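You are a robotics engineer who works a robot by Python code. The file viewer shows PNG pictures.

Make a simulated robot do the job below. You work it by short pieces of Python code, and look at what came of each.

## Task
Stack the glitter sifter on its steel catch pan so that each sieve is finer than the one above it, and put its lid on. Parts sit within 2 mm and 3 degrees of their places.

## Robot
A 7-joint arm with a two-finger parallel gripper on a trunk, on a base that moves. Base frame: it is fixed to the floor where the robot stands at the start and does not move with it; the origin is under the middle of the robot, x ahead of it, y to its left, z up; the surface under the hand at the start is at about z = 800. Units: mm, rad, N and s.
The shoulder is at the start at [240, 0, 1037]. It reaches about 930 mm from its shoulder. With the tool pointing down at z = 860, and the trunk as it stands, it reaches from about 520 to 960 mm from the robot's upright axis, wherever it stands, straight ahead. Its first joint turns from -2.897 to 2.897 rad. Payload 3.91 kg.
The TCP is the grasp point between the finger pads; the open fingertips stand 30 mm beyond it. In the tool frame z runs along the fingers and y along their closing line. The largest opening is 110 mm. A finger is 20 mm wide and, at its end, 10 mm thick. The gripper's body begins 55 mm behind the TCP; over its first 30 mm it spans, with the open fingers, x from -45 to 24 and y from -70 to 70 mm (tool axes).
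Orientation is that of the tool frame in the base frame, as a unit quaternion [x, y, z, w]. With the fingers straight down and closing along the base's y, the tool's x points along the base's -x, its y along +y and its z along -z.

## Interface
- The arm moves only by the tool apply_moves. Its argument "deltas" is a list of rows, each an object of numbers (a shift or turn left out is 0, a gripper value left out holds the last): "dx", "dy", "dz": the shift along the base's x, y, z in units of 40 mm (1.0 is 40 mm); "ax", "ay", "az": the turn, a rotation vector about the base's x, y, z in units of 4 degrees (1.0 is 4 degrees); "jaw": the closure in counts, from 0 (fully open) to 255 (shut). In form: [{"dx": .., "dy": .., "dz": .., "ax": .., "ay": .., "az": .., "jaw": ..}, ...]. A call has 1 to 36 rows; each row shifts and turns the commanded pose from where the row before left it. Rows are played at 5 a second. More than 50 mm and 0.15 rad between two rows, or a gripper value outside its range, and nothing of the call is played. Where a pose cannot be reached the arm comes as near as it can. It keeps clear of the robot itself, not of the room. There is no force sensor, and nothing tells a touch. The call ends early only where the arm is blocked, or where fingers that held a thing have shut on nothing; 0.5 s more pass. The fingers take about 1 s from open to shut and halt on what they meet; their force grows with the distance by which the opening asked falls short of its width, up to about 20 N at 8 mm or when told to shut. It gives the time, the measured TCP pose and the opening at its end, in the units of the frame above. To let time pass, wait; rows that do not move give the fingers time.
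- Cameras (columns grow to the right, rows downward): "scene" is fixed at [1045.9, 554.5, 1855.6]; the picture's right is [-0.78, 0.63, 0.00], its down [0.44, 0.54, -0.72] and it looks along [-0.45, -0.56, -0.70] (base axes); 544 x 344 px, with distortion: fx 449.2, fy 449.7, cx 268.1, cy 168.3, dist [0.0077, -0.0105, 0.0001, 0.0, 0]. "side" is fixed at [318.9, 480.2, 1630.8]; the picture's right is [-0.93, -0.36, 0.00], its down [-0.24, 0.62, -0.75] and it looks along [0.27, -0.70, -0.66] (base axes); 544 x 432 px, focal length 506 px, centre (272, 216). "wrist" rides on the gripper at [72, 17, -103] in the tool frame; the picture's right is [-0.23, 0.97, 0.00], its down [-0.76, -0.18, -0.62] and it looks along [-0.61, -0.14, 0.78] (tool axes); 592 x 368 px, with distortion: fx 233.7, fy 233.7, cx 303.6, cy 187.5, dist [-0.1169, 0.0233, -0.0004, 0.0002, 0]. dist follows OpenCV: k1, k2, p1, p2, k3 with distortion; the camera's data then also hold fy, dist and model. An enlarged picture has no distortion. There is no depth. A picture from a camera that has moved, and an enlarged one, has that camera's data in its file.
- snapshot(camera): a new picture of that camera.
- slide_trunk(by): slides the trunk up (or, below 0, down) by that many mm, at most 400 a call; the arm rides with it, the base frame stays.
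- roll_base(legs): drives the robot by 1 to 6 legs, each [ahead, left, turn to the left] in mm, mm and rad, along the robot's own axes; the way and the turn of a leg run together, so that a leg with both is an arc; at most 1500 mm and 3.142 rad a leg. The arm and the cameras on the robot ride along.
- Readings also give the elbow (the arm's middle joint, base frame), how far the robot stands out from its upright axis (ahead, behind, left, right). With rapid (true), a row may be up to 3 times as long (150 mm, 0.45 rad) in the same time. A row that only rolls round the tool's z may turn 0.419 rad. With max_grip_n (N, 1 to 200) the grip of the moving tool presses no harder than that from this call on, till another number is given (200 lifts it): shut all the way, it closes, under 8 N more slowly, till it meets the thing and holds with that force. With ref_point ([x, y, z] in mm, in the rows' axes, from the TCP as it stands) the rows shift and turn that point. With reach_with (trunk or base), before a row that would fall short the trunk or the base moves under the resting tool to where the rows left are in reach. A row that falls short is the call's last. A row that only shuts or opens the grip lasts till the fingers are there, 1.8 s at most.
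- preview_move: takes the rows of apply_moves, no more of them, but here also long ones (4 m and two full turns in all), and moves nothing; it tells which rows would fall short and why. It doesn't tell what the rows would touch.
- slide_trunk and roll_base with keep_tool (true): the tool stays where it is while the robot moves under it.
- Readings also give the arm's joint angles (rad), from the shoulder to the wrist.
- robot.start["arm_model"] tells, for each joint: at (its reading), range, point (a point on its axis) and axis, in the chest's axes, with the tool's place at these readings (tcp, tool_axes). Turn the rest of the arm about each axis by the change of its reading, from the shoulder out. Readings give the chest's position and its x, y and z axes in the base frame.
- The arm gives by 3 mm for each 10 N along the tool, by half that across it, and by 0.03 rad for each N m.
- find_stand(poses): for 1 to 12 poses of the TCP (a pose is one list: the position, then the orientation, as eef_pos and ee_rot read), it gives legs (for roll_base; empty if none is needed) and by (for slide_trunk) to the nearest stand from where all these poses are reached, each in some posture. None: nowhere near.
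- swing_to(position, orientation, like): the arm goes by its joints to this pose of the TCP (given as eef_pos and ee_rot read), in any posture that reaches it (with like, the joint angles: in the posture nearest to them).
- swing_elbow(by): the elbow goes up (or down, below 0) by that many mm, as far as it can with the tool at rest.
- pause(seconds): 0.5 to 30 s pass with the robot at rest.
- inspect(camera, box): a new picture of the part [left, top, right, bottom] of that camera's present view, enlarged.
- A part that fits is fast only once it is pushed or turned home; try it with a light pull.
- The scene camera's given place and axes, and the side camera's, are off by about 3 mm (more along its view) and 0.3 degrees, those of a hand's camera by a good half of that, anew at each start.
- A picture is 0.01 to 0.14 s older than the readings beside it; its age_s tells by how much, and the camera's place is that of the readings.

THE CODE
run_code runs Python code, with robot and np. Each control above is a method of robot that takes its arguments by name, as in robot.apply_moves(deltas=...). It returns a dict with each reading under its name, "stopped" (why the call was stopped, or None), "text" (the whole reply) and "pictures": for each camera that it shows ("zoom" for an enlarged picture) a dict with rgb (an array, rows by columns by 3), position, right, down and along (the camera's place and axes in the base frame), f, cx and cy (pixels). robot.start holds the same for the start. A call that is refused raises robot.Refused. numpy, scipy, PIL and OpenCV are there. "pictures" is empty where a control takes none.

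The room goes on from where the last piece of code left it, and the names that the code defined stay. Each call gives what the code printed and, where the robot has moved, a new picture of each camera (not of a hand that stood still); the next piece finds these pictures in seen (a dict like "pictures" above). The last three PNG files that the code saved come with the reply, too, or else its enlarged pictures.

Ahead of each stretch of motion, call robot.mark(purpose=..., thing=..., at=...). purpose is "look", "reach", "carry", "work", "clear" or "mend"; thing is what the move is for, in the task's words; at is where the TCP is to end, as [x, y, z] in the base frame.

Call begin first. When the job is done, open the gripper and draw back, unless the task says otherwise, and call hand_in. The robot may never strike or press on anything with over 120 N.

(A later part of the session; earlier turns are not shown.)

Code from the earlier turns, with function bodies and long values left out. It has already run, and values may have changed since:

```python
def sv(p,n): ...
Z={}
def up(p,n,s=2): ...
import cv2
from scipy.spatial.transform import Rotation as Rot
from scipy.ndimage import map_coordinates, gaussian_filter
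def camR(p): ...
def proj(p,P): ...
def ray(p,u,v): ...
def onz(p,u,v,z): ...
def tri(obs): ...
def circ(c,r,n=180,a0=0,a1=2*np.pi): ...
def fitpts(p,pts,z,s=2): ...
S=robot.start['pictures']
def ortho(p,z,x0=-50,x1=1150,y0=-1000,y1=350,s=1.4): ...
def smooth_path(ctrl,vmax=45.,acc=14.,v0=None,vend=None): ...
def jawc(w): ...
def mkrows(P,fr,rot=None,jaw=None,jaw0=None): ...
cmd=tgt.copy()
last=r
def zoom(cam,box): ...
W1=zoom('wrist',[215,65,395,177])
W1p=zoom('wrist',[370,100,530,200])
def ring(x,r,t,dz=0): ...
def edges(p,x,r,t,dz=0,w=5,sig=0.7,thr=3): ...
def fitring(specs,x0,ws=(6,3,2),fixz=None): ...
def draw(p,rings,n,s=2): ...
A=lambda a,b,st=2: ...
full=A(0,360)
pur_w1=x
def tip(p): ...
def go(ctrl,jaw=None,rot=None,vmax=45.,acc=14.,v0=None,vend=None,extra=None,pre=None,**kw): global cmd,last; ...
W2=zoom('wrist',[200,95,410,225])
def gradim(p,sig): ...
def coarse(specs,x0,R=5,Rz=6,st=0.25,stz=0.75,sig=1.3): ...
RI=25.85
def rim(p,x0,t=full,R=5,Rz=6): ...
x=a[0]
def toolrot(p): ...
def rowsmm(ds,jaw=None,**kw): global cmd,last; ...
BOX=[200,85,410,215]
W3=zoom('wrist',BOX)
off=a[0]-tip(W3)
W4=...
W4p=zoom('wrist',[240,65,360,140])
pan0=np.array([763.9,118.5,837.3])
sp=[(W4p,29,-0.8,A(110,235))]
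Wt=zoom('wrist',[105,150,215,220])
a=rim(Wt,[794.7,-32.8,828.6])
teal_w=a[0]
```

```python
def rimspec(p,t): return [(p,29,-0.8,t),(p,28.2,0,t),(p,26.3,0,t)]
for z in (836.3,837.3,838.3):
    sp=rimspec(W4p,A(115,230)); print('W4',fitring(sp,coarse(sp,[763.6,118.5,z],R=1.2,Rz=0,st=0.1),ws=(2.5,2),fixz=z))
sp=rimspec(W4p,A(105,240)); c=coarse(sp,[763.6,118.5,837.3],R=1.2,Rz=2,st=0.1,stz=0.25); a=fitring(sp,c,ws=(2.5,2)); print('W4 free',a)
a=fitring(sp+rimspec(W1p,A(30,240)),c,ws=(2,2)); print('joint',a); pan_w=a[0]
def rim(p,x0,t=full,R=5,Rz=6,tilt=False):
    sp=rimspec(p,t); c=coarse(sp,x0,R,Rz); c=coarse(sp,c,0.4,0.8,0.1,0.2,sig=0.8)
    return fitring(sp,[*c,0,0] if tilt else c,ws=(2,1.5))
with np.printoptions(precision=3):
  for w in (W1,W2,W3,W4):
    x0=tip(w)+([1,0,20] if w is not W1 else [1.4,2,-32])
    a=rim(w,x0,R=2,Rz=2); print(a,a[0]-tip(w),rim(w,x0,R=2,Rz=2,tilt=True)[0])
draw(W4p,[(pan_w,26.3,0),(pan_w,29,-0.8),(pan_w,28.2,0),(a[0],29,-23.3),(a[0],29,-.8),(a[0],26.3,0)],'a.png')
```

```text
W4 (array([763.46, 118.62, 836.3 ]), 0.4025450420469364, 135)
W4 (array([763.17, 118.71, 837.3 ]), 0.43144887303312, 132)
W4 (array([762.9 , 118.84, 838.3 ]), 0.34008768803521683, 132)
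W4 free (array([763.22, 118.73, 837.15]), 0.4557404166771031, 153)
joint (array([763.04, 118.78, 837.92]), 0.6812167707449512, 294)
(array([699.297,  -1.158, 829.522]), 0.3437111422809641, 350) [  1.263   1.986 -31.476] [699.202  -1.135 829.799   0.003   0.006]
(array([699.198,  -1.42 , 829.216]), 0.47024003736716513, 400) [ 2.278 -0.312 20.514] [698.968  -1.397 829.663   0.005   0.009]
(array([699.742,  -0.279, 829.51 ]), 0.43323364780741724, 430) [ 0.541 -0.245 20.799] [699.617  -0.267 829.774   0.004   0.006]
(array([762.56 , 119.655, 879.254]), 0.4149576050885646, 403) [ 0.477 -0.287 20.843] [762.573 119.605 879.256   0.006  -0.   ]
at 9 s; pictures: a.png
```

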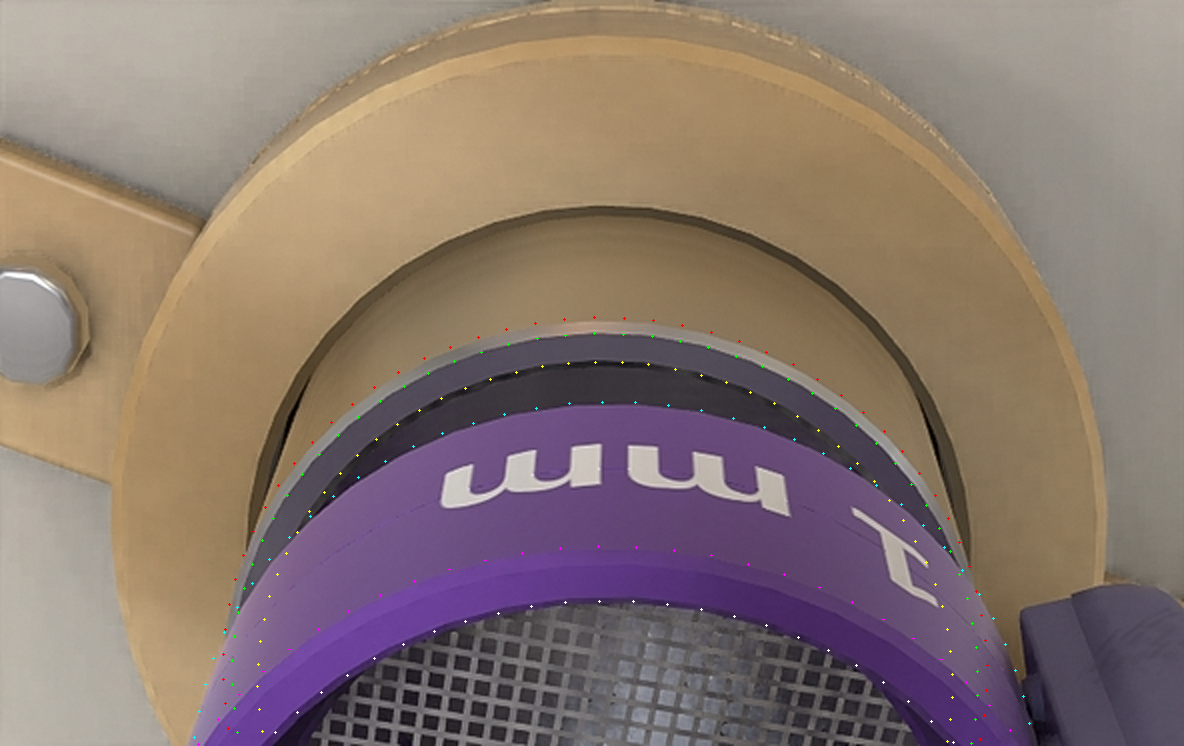

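```python
off=a[0]-tip(W4); pan_w=np.array([763.05,118.75,838.0])
rowsmm([[0.4,-0.7,-4.5],[0.1,-0.2,-2.5]])
def held(save='a.png'):
    w=zoom('wrist',BOX); a=rim(w,tip(w)+off,R=2,Rz=3); print('held',a,'off',a[0]-tip(w),'tip-cmd',tip(w)-cmd,'rot',toolrot(w),'rel pan',a[0]-pan_w)
    if save: up(w,save)
    return w,a[0]
W5,h=held()
W5p=zoom('wrist',[240,65,360,140]); draw(W5p,[(pan_w,26.3,0),(pan_w,29,-0.8),(pan_w,28.2,0)],'b.png')
```

```text
cmd [766.18 117.65 880.  ] read [764.1, 118.8, 879.8] [0.0, 1.0, 0.0, 0.0] w 57.0 stop None t 9.7
held (array([763.78, 117.45, 872.23]), 0.2884217143175033, 409) off [ 0.38 -0.23 20.95] tip-cmd [ -2.78   0.03 -28.73] rot [-1.48 -0.36 -0.15] rel pan [ 0.73 -1.3  34.23]
at 10 s; pictures: scene, wrist, side, a.png, b.png
```

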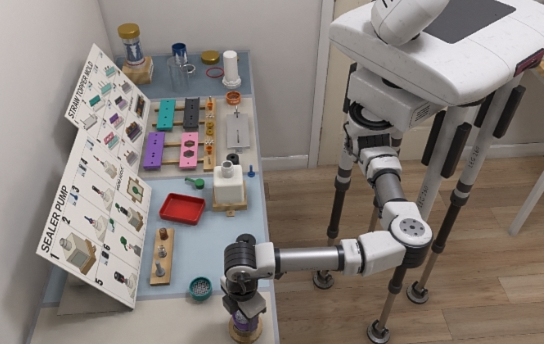

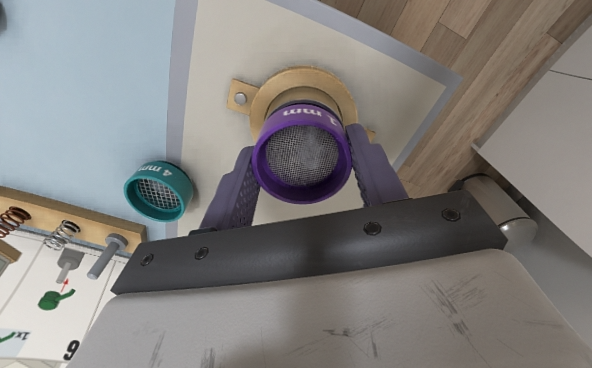

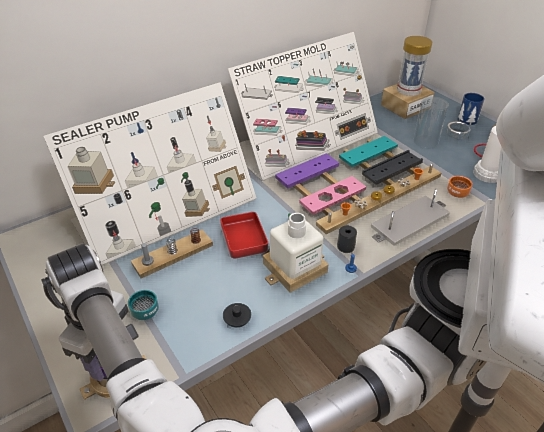

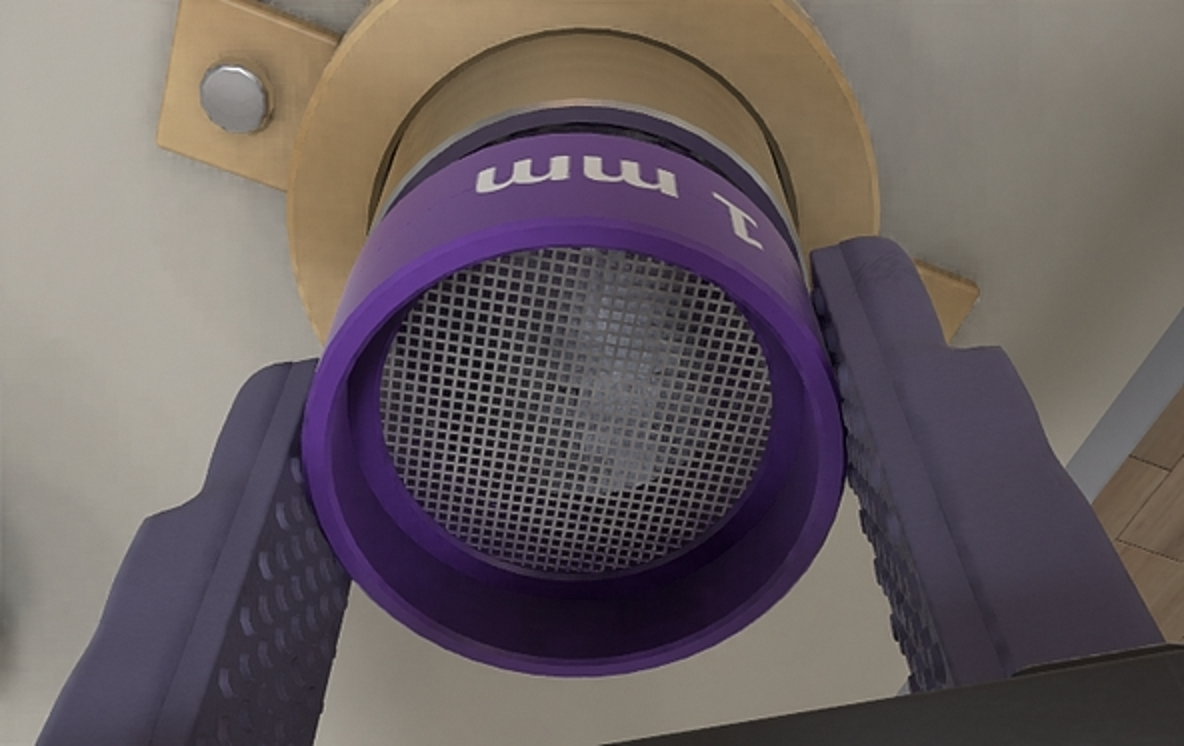

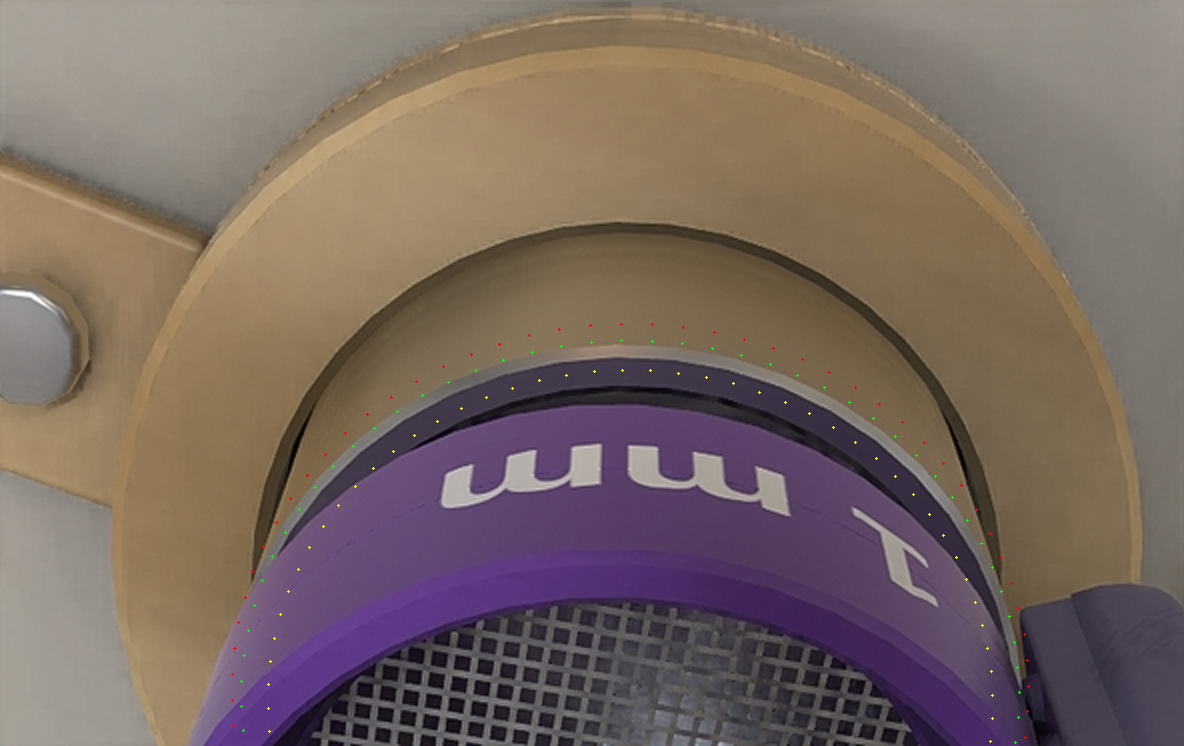

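```python
print(W5['position'],W5p['position'])
def below(wp,h,gap,arc=(112,232),R=3,save='b.png'):
    sp=rimspec(wp,A(*arc)); out=None
    for g in (gap-1,gap,gap+1):
        z=h[2]-g; c=coarse(sp,[h[0],h[1],z],R=R,Rz=0,st=0.1); a=fitring(sp,c,ws=(2.5,2),fixz=z); print('gap',g,a,'below-held',a[0]-h)
        if g==gap: out=a[0]
    c=coarse(sp,out,R=0.8,Rz=3,st=0.1,stz=0.25); a=fitring(sp,c,ws=(2.5,2)); print('free',a,a[0]-h)
    if save: draw(wp,[(out,26.3,0),(out,29,-0.8),(out,28.2,0),(h,29,-23.3),(h,29,-.8),(h,26.3,0)],save)
    return out
b=below(W5p,h,34.2)
```

```text
[691.7 135.4 983.3] [691.7 135.4 983.3]
gap 33.2 (array([763.74, 118.26, 839.03]), 0.3745534048063206, 113) below-held [ -0.05   0.81 -33.2 ]
gap 34.2 (array([764.03, 118.2 , 838.03]), 0.4117976807400203, 126) below-held [  0.24   0.75 -34.2 ]
gap 35.2 (array([764.32, 118.12, 837.03]), 0.4798067235309861, 129) below-held [  0.54   0.67 -35.2 ]
free (array([764.56, 118.08, 836.24]), 0.4655825419589513, 127) [  0.78   0.63 -35.99]
at 10 s; pictures: b.png
```

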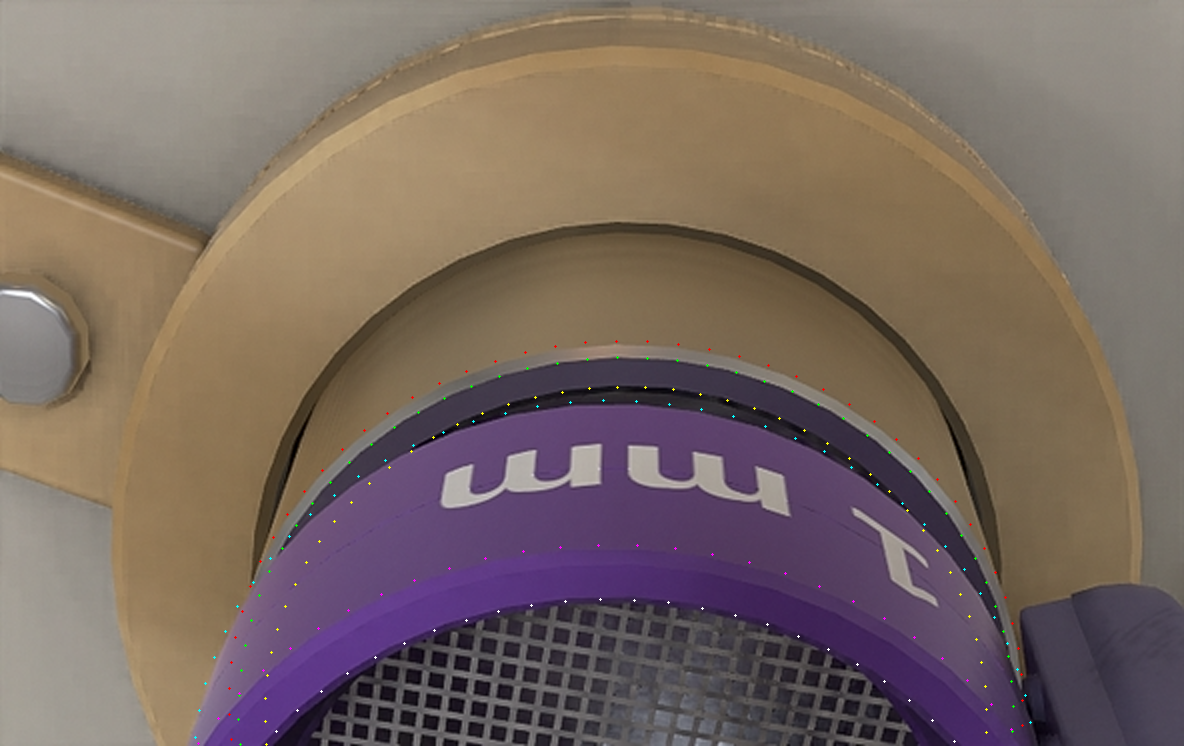

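```python
rowsmm([[0.3,0.6,-2],[0,0,-3],[0,0,-3],[0,0,-3],[0,0,-2]])
W6,h=held()
W6p=zoom('wrist',[240,65,360,140]); up(W6p,'b.png')
Zs=zoom('scene',[200,280,290,337]); up(Zs,'c.png')
```

```text
cmd [766.48 118.25 867.  ] read [765.5, 118.6, 869.9] [0.0, 1.0, 0.0, 0.0] w 57.0 stop None t 10.9
held (array([763.5 , 117.44, 861.98]), 0.3036836276171914, 411) off [ 0.36 -0.23 21.  ] tip-cmd [ -3.34  -0.59 -26.02] rot [ 0.09 -0.93 -1.76] rel pan [ 0.45 -1.31 23.98]
at 11 s; pictures: scene, wrist, side, a.png, b.png, c.png
```

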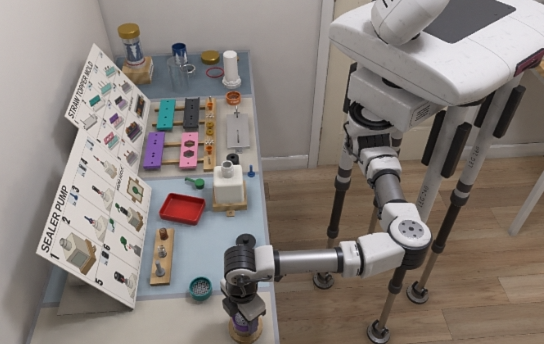

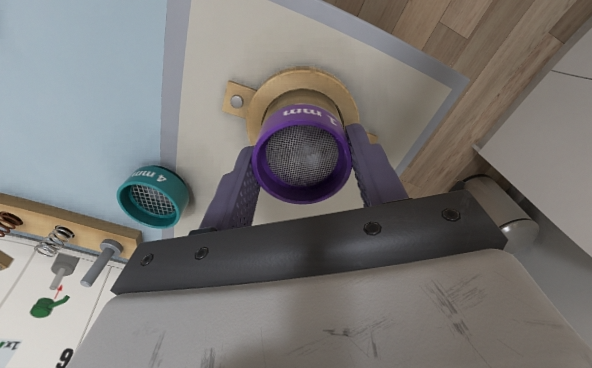

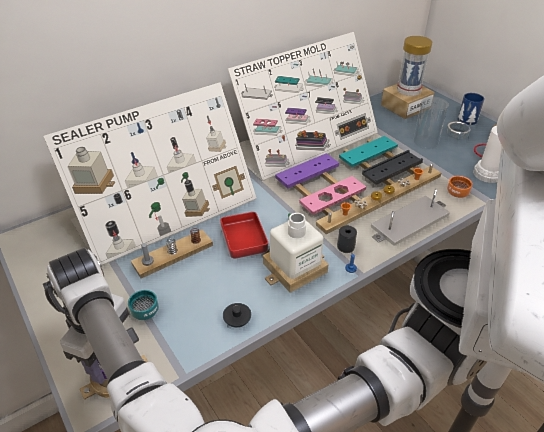

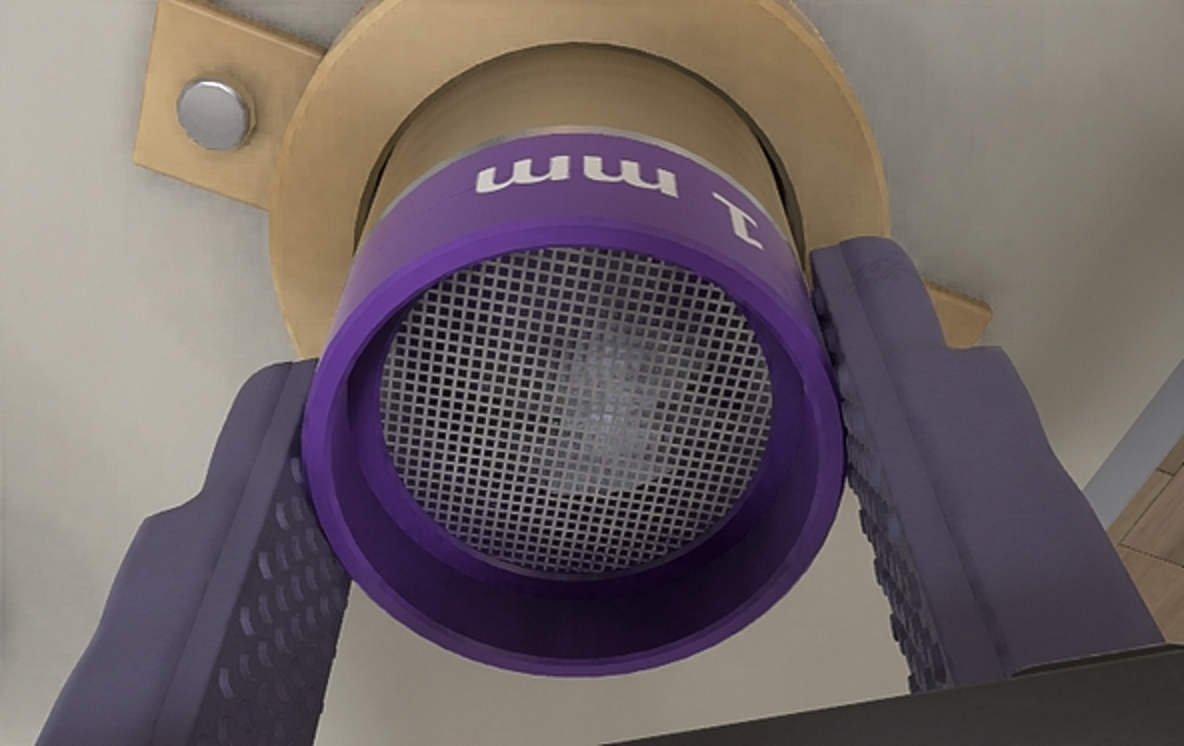

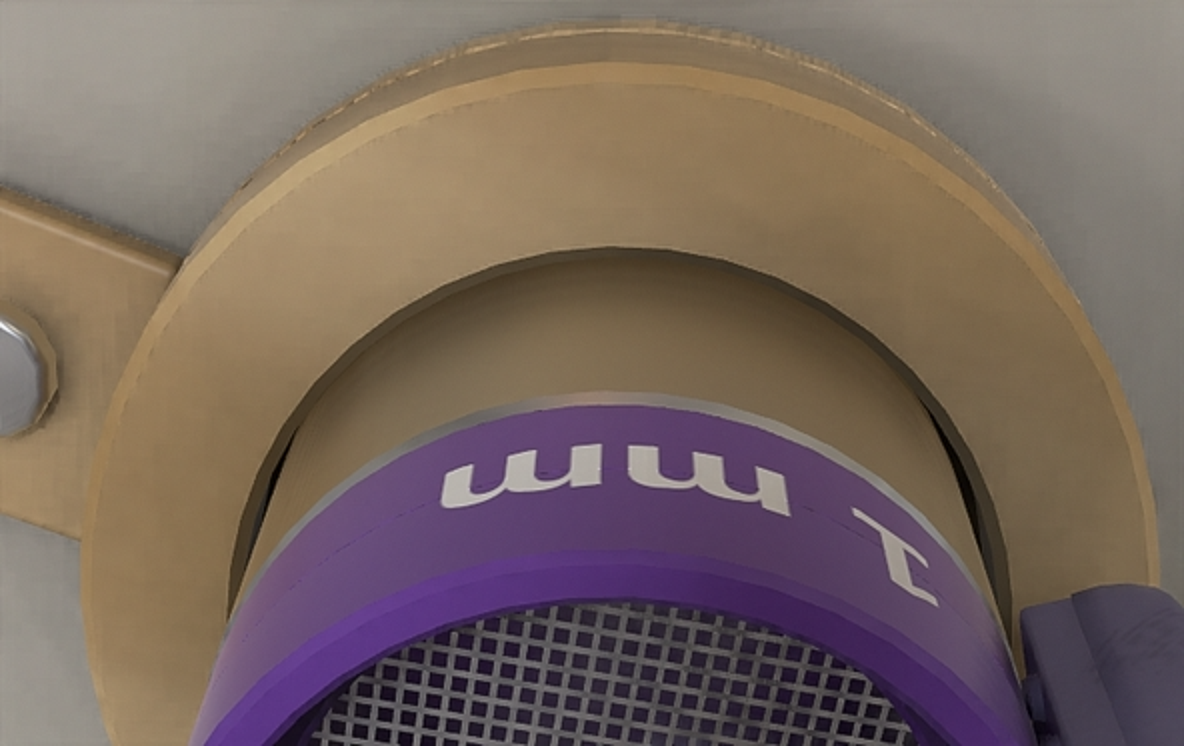

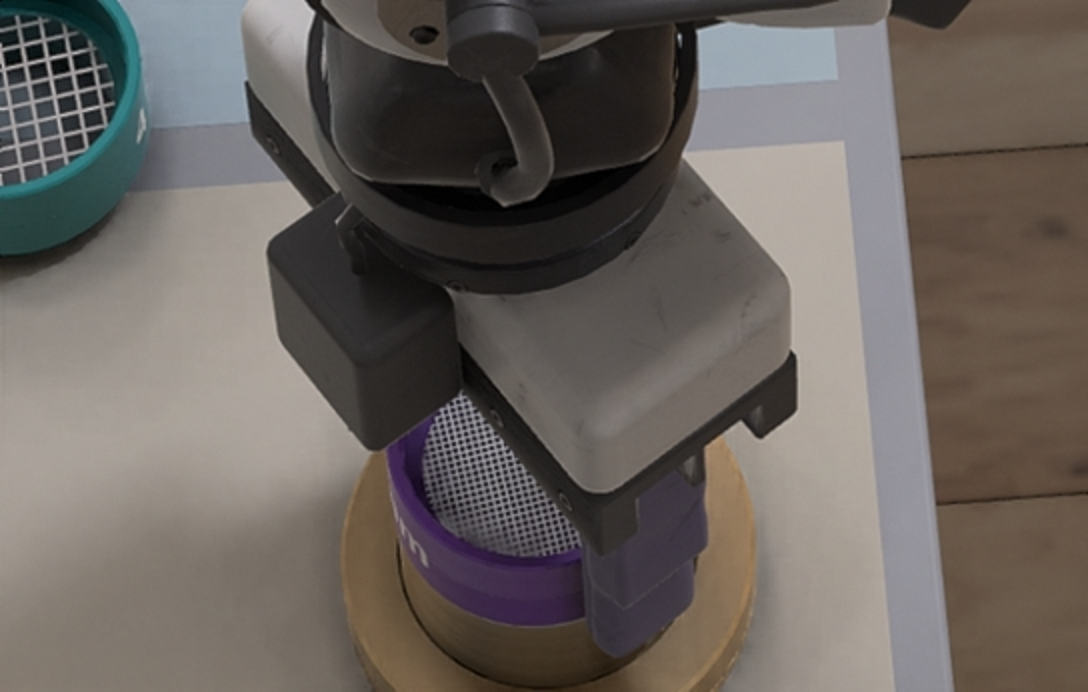

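```python
place_cmd=cmd.copy()
robot.mark(purpose='clear',thing='1 mm sieve',at=[766,118,912])
go([cmd+[0,0,45]],pre=[dict(jaw=jawc(82))],vmax=25,acc=12)
robot.mark(purpose='reach',thing='2 mm sieve',at=[236.5,-662.5,838])
t=np.array([237.5,-662.5,886])
ctrl=[[720,50,1060],[400,-380,1090],[237.5,-662.5,1040],t]
P,fr=smooth_path([cmd]+ctrl,47,14); print(P)
pv=robot.preview_move(deltas=mkrows(P,fr))['text']; print(pv)
if 'every row is in reach' in pv:
    go(ctrl,vmax=47); print(last['elbow'])
    W7=zoom('wrist',[215,65,395,177]); a=rim(W7,[235.7,-663,829.3],R=6); print(a,a[0]-tip(W7),tip(W7)-cmd,toolrot(W7))
    draw(W7,[(a[0],26.3,0),(a[0],29,-0.8),(a[0],29,-23.5)],'a.png')
    Zd1=zoom('side',[62,322,152,394]); up(Zd1,'b.png'); Zs1=zoom('scene',[200,284,290,341]); up(Zs1,'c.png')
```

```text
rows 5 cmd [766.48 118.25 912.  ] read [765.8, 117.3, 912.6] [0.0, 1.0, 0.0, 0.0] w 82.1 stop None t 12.8 q [-1.042, 1.698, 1.484, 1.63, 1.438, 1.649, 2.545]
[[ 766.48  118.25  912.  ]
 [ 763.56  114.    920.17]
 [ 754.64  101.32  937.73]
 [ 737.33   77.07  960.02]
 [ 713.3    43.56  981.07]
 [ 688.02    8.27  997.25]
 [ 662.14  -27.97 1010.05]
 [ 635.96  -64.8  1020.31]
 [ 609.62 -102.03 1028.52]
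 [ 583.23 -139.57 1035.01]
 [ 556.83 -177.33 1039.96]
 [ 530.47 -215.28 1043.5 ]
 [ 504.18 -253.38 1045.7 ]
 [ 477.99 -291.6  1046.58]
 [ 451.94 -329.92 1046.12]
 [ 426.05 -368.3  1044.23]
 [ 400.36 -406.72 1040.81]
 [ 374.93 -445.11 1035.63]
 [ 349.84 -483.39 1028.4 ]
 [ 325.22 -521.41 1018.61]
 [ 301.29 -558.84 1005.5 ]
 [ 278.52 -595.03  987.7 ]
 [ 258.02 -628.24  962.89]
 [ 244.85 -650.04  934.95]
 [ 239.09 -659.77  909.88]
 [ 237.63 -662.28  892.9 ]
 [ 237.5  -662.5   886.  ]]
every row is in reach
rows 26 cmd [ 237.5 -662.5  886. ] read [236.3, -660.7, 886.6] [0.0, 1.0, 0.0, 0.0] w 82.1 stop None t 18.5 q [1.068, 1.735, 1.696, 1.019, 1.365, 1.552, 1.066]
[382.7, -328.1, 1088.8]
(array([ 234.5 , -662.38,  828.84]), 0.4761449942992477, 374) [  0.49  -1.97 -27.6 ] [ -3.5    2.1  -29.56] [ 0.   -1.81  0.13]
at 19 s; pictures: scene, wrist, side, a.png, b.png, c.png
```

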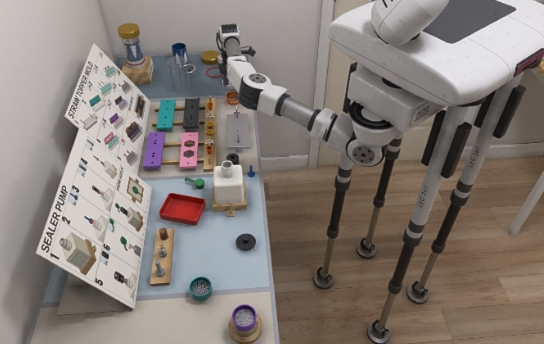

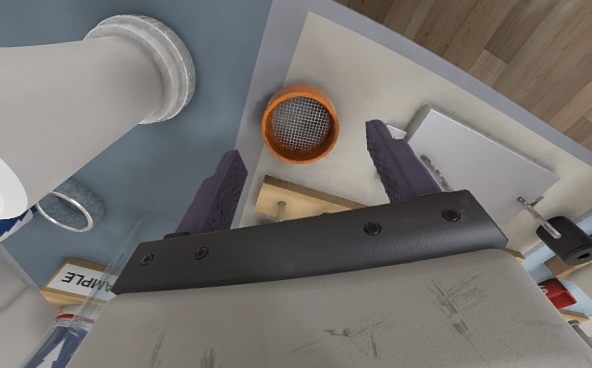

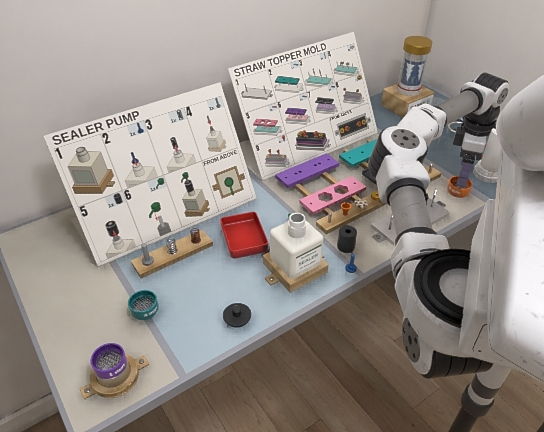

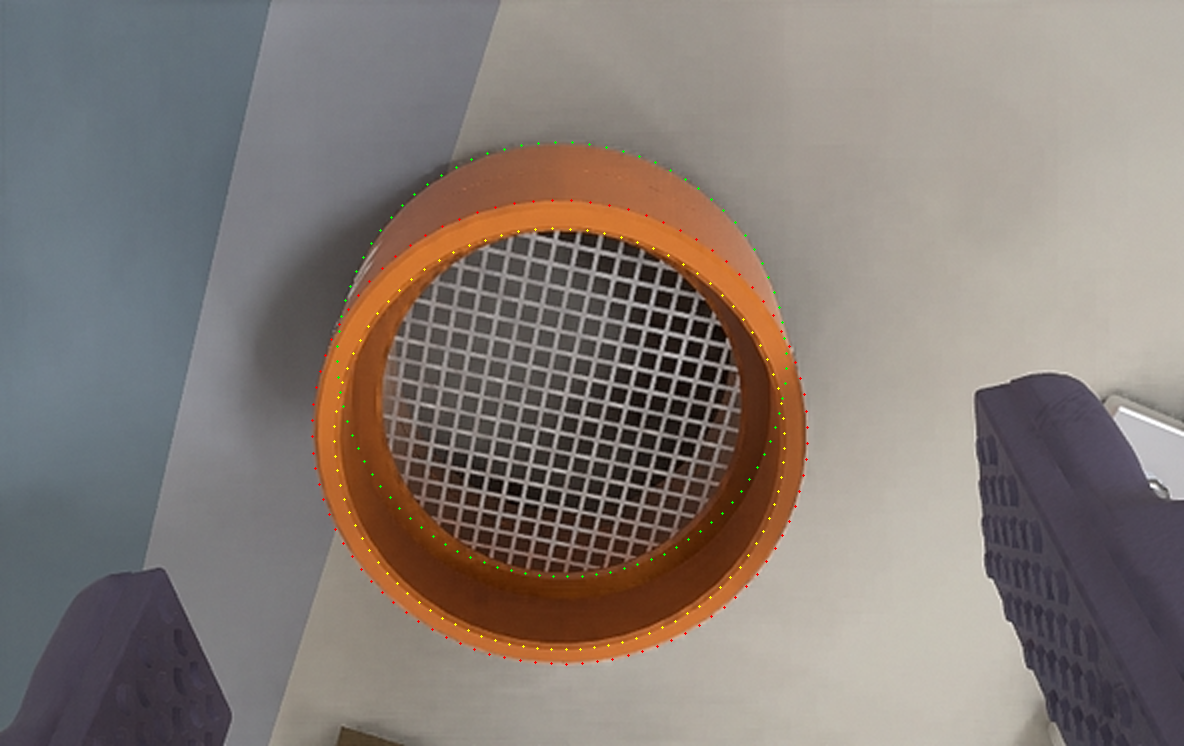

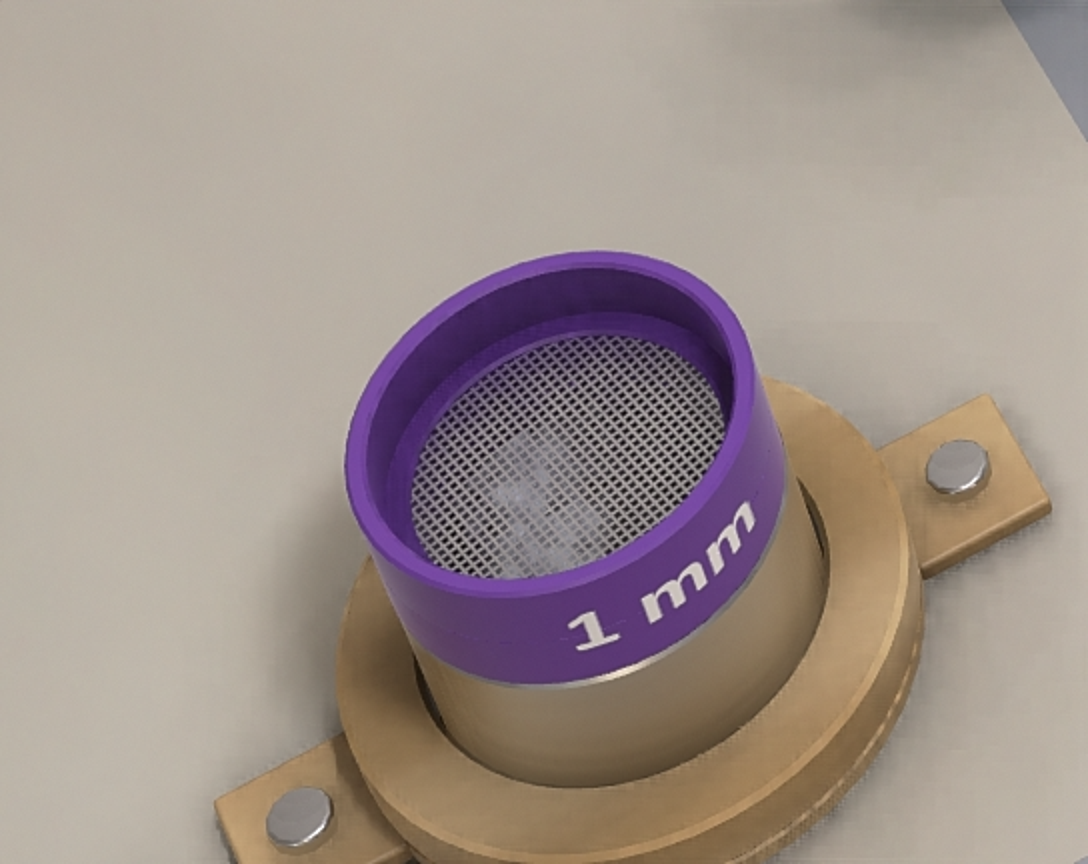

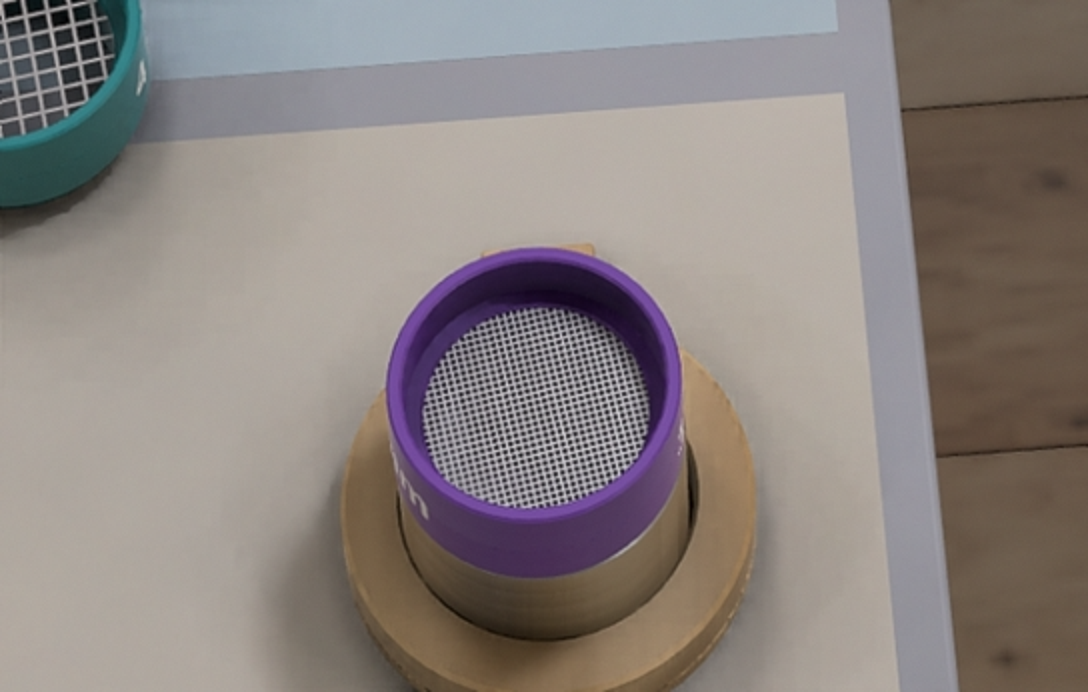

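```python
def fixedrim(pd,ps,x0):
    c=[]
    for p,o in ((pd,[0,1.3,0]),(ps,[-0.3,-1.6,0])):
        sp=[(p,29,-0.8,full),(p,26.1,0,full)]
        x=coarse(sp,np.array(x0)+o,R=3,Rz=0,st=0.1,sig=0.8); x=fitring(sp,x,ws=(2,1.5),fixz=x0[2])[0]; c.append((p,*proj(p,x)[0]))
    return tri(c)
pan_f=fixedrim(Z['side_pan'],Z['scene_pan'],[762.9,117,842.4]); print(pan_f)
p1=fixedrim(Zd1,Zs1,[763.3,117,866]); print(p1,p1[0]-pan_f[0])
t=cmd+[0.3,-1.3,-47.6]
go([t+[0,0,28],t],vmax=20,acc=8)
off=np.array([0.4,0,20]); W8,h=held(None)
if np.abs((h-tip(W8))-[0,0,20]).max()<2.5:
    rowsmm([[0,0,0]],jaw=255)
    W9,h=held(); off=h-tip(W9)
```

```text
(array([762.63, 116.88, 843.48]), [1.2386438671198556, 1.23864386711987])
(array([763.86, 116.35, 867.45]), [1.3998199993665645, 1.3998199993665426]) [ 1.23 -0.54 23.98]
rows 5 cmd [ 237.8 -663.8  838.4] read [237.4, -662.7, 838.2] [0.0, 1.0, 0.0, 0.0] w 82.1 stop None t 20.0 q [1.075, 1.67, 1.73, 1.014, 1.401, 1.489, 1.068]
held (array([ 235.  , -662.89,  828.98]), 0.35881876381780686, 386) off [ 0.16  1.12 19.27] tip-cmd [ -2.96  -0.21 -28.69] rot [-0.51  0.13 -0.3 ] rel pan [-528.05 -781.64   -9.02]
cmd [ 237.8 -663.8  838.4] read [237.3, -662.8, 838.1] [0.0, 1.0, 0.0, 0.0] w 57.0 stop None t 21.3
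held (array([ 234.82, -664.23,  829.38]), 0.4802213619036466, 429) off [-0.02 -0.23 19.76] tip-cmd [ -2.96  -0.2  -28.79] rot [-0.4   0.12 -0.42] rel pan [-528.23 -782.98   -8.62]
at 21 s; pictures: scene, wrist, side, a.png
```

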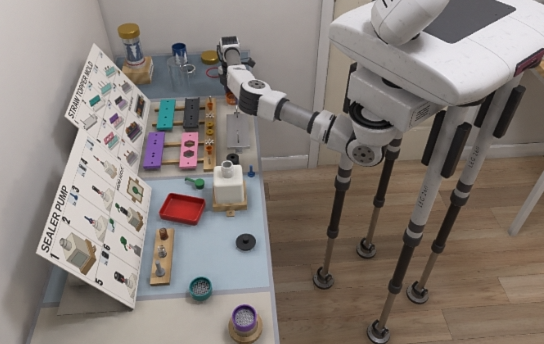

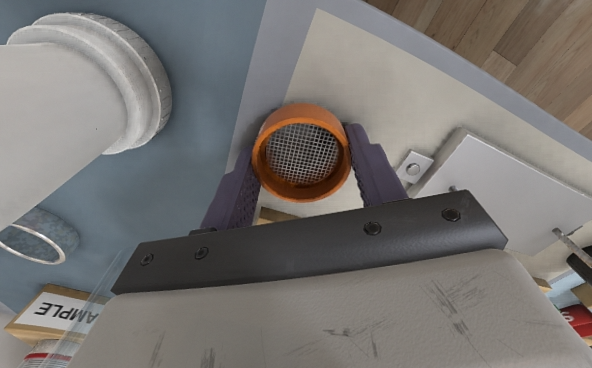

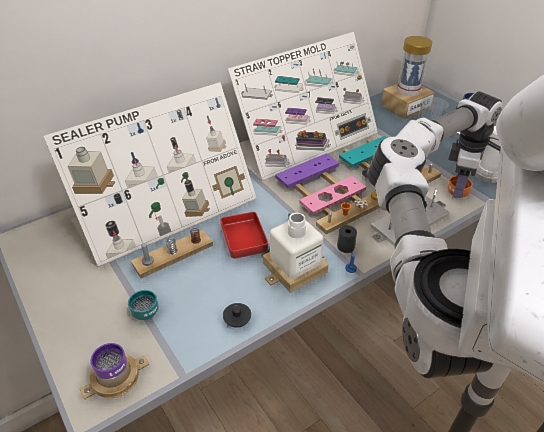

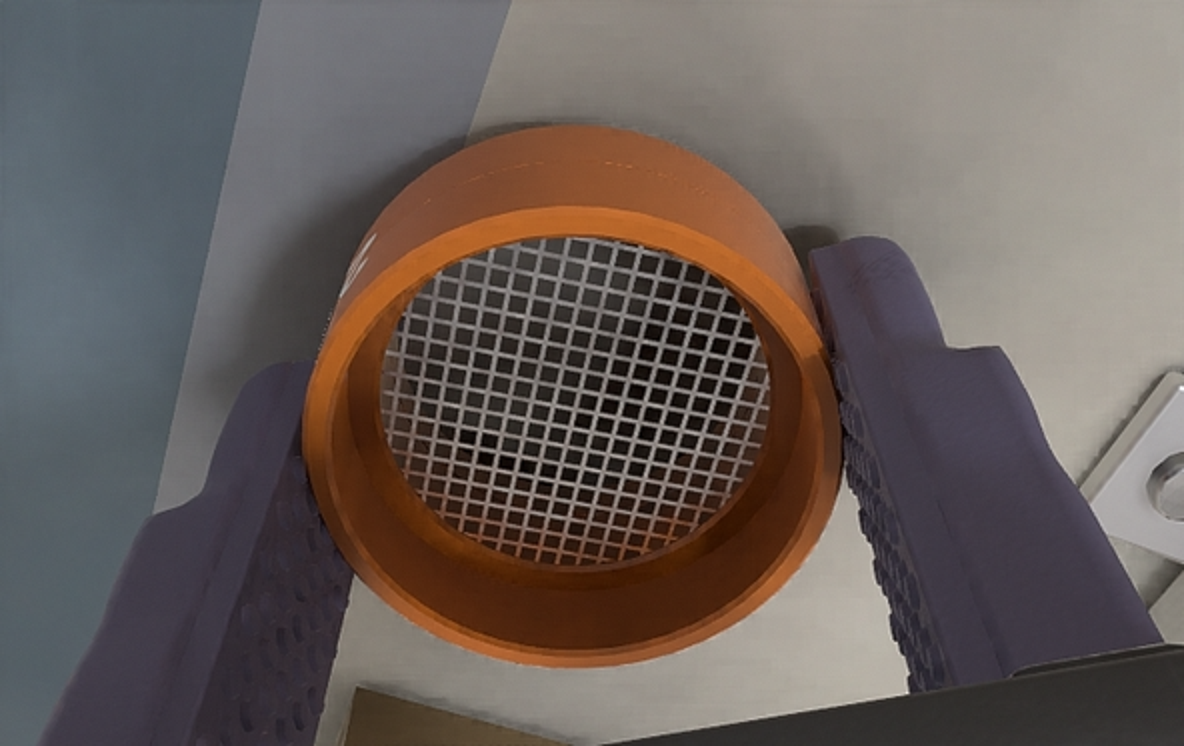

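```python
za=zoom('side',[70,335,160,407]); zb=zoom('scene',[200,287,290,344])
def diff(a,b,n):
    A_=a['rgb'].astype(float).mean(2);B_=b['rgb'].astype(float).mean(2); B_*=np.median(A_)/np.median(B_)
    im=np.clip(np.stack([A_,B_,B_],2)*1.3,0,255).astype('u1'); up({'rgb':im},n)
diff(Z['side_pan'],za,'a.png'); diff(Z['scene_pan'],zb,'b.png')
def fx(p,x0,R=3):
    sp=[(p,29,-0.8,full),(p,28.2,0,full),(p,26.3,0,full)]
    x=coarse(sp,np.array(x0),R=R,Rz=0,st=0.1,sig=0.7); return x
for p,x0 in ((Z['side_pan'],[762.3,118.2,843.4]),(za,[763.3,118,867.4]),(Z['scene_pan'],[762.5,115.5,843.4]),(zb,[763,115.5,867.4])): print(fx(p,x0))
x=fx(zb,[763,115.5,867.4]); x0=fx(Z['scene_pan'],[762.5,115.5,843.4]); draw(zb,[(x,29,-.8),(x,29,-24),(x0,29,-.8)],'c.png')
```

```text
[762.6 118.2 843.4]
[763.6 117.8 867.4]
[762.5 115.  843.4]
[763.4 114.7 867.4]
at 21 s; pictures: a.png, b.png, c.png
```

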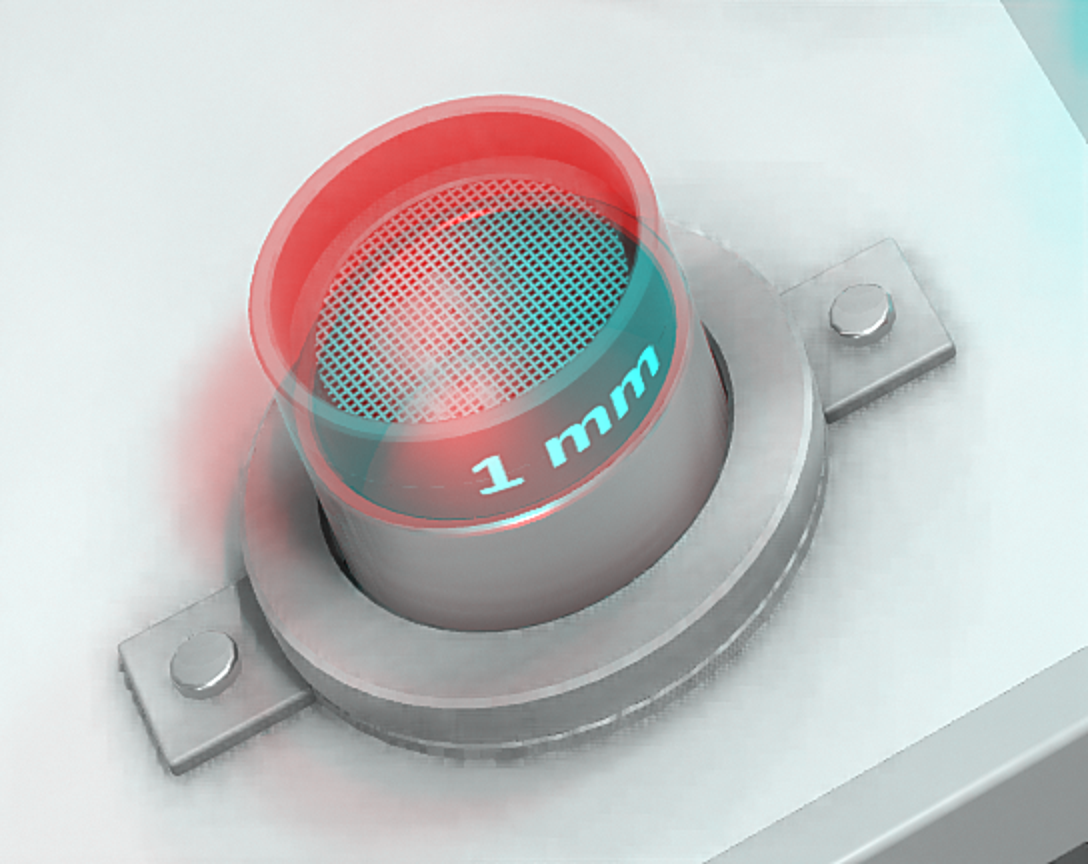

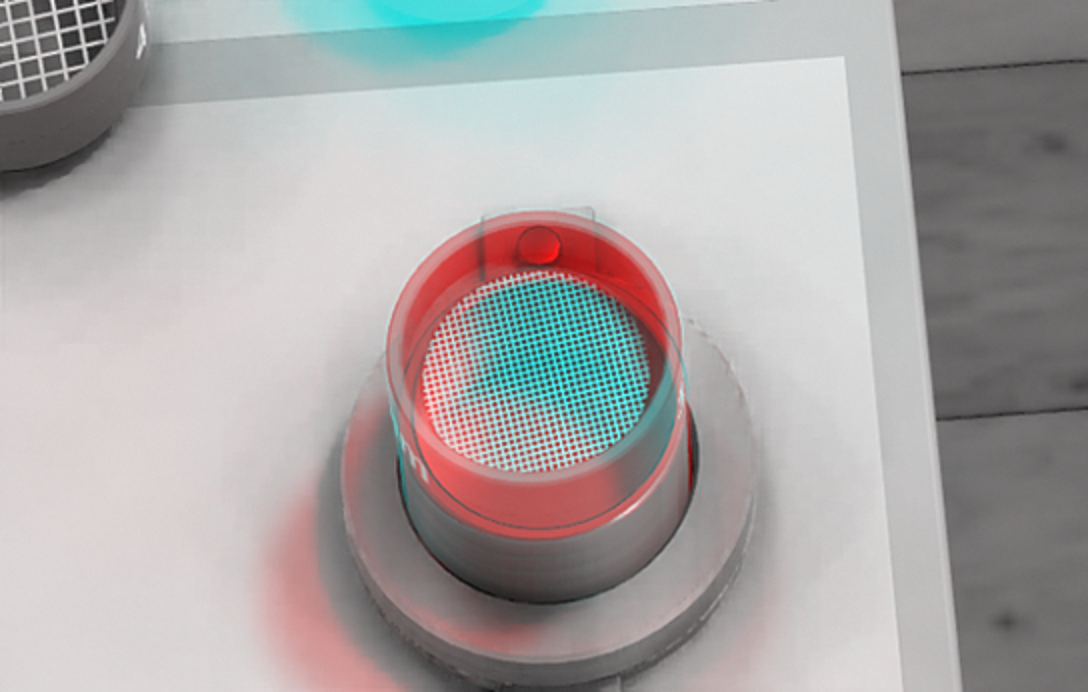

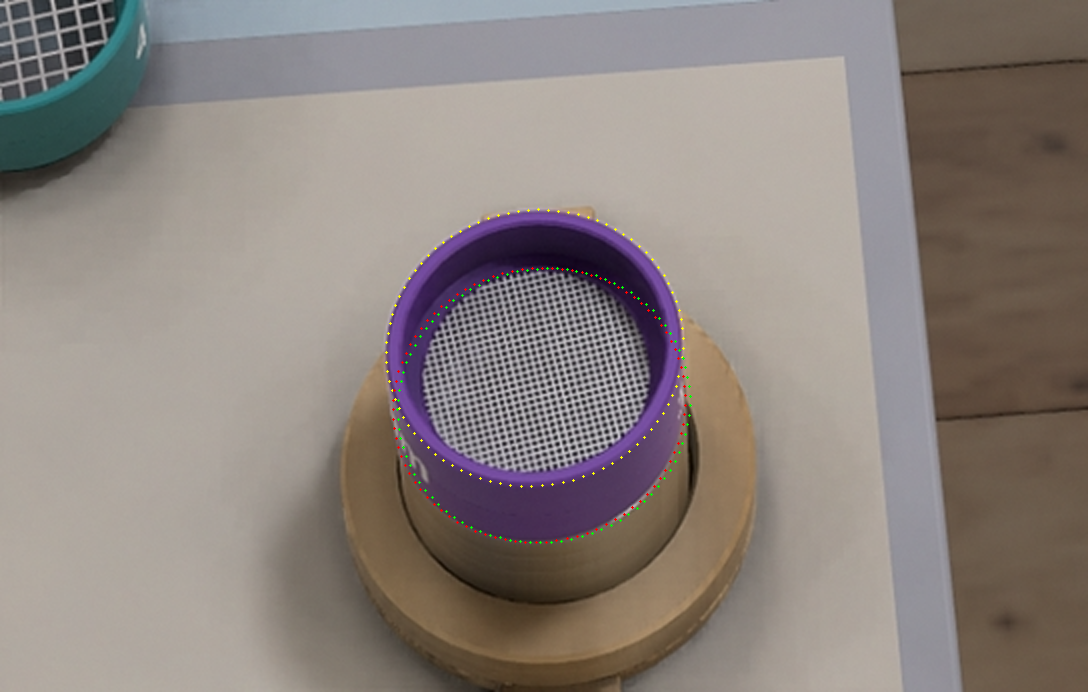

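```python
robot.mark(purpose='carry',thing='2 mm sieve',at=[766,118.5,895])
t=np.array([766.0,118.55,914])
ctrl=[cmd+[0,0,150],[270,-620,1090],[700,20,1090],t+[0,0,90],t]
P,fr=smooth_path([cmd]+ctrl,47,14,vend=9); print(P)
tail=[dict(dz=-4.5/40),dict(dz=-2.5/40)]
pv=robot.preview_move(deltas=mkrows(P,fr)+tail)['text']; print(pv)
# clearance of the sieve's bottom over bottle and mould pins
for nm,c,R_ in (('bottle',[541,-259,950],110),('pin',[292,-566,868],65),('white',[165,-777,945],110)):
    Pd=smooth_path([cmd]+ctrl,5,5)[0]; d=np.hypot(Pd[:,0]-c[0],Pd[:,1]-c[1]); m=d<R_
    print(nm,d.min(),(Pd[m,2]-42-c[2]).min() if m.any() else None)
```

```text
[[ 237.8  -663.8   838.4 ]
 [ 237.86 -663.71  848.05]
 [ 238.78 -662.41  871.42]
 [ 243.98 -654.94  907.4 ]
 [ 258.42 -633.89  945.66]
 [ 279.01 -603.69  973.83]
 [ 302.36 -569.33  994.14]
 [ 326.91 -533.12 1009.19]
 [ 352.05 -496.   1020.63]
 [ 377.51 -458.36 1029.4 ]
 [ 403.15 -420.42 1036.09]
 [ 428.9  -382.29 1041.07]
 [ 454.71 -344.04 1044.58]
 [ 480.57 -305.71 1046.78]
 [ 506.43 -267.35 1047.74]
 [ 532.29 -228.97 1047.53]
 [ 558.14 -190.6  1046.14]
 [ 583.94 -152.27 1043.52]
 [ 609.69 -114.02 1039.57]
 [ 635.35  -75.89 1034.13]
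 [ 660.86  -37.96 1026.91]
 [ 686.13   -0.37 1017.41]
 [ 710.95   36.56 1004.74]
 [ 734.79   72.04  987.11]
 [ 753.15   99.39  964.84]
 [ 762.9   113.92  941.28]
 [ 765.72  118.13  922.84]
 [ 766.    118.55  914.  ]]
every row is in reach
bottle 24.007752883342114 52.07697045901023
pin 10.629694169638743 48.798176112146734
white 134.58855820611205 None
at 21 s; pictures: scene, wrist, side
```

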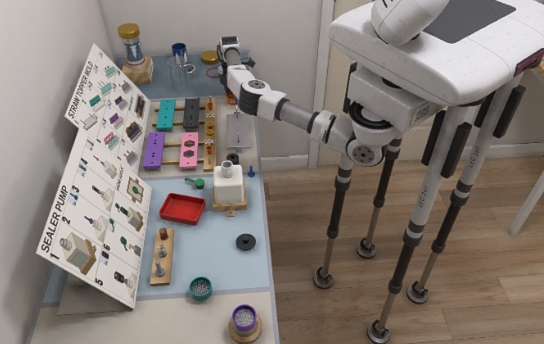

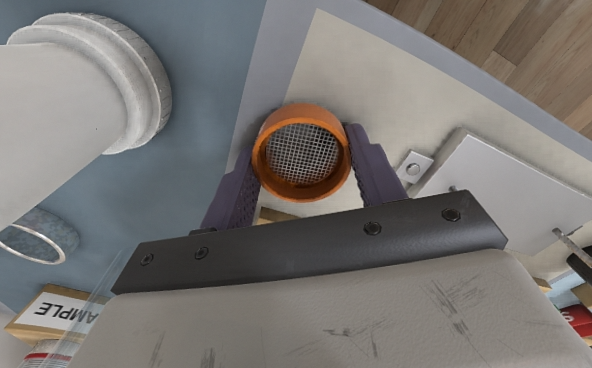

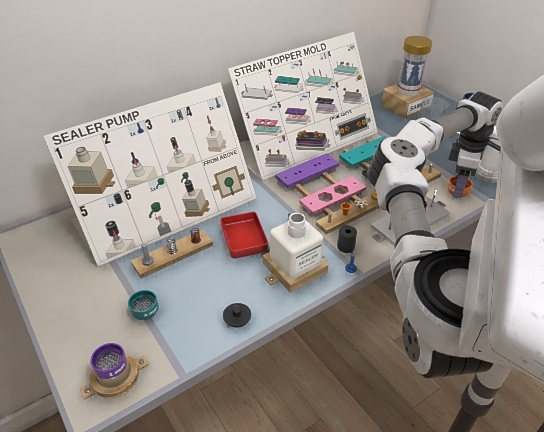

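```python
go(ctrl,vmax=47,vend=9,extra=tail); cmd=cmd+[0,0,-7]
W10,h=held()
W10p=zoom('wrist',[240,65,360,140]); b=below(W10p,h,24+cmd[2]-894.95)
```

```text
rows 29 cmd [766.   118.55 914.  ] read [765.4, 119.8, 907.6] [0.0, 1.0, 0.0, 0.0] w 57.0 stop None t 27.5 q [-1.047, 1.688, 1.487, 1.632, 1.447, 1.648, 2.546]
held (array([763.63, 118.99, 898.52]), 0.3037623218049941, 402) off [-0.14 -0.21 19.94] tip-cmd [ -2.24   0.65 -28.43] rot [-1.27 -0.56  1.11] rel pan [ 0.58  0.24 60.52]
gap 35.05000000000018 (array([764.28, 118.53, 863.47]), 0.5606184001863419, 100) below-held [  0.66  -0.46 -35.05]
gap 36.05000000000018 (array([764.4 , 118.5 , 862.47]), 0.6543728001801729, 107) below-held [  0.77  -0.48 -36.05]
gap 37.05000000000018 (array([764.67, 118.42, 861.47]), 0.7195977606598365, 134) below-held [  1.04  -0.57 -37.05]
free (array([765.43, 118.18, 858.7 ]), 0.48154164991174153, 125) [  1.8   -0.81 -39.82]
at 27 s; pictures: scene, wrist, side, a.png, b.png
```

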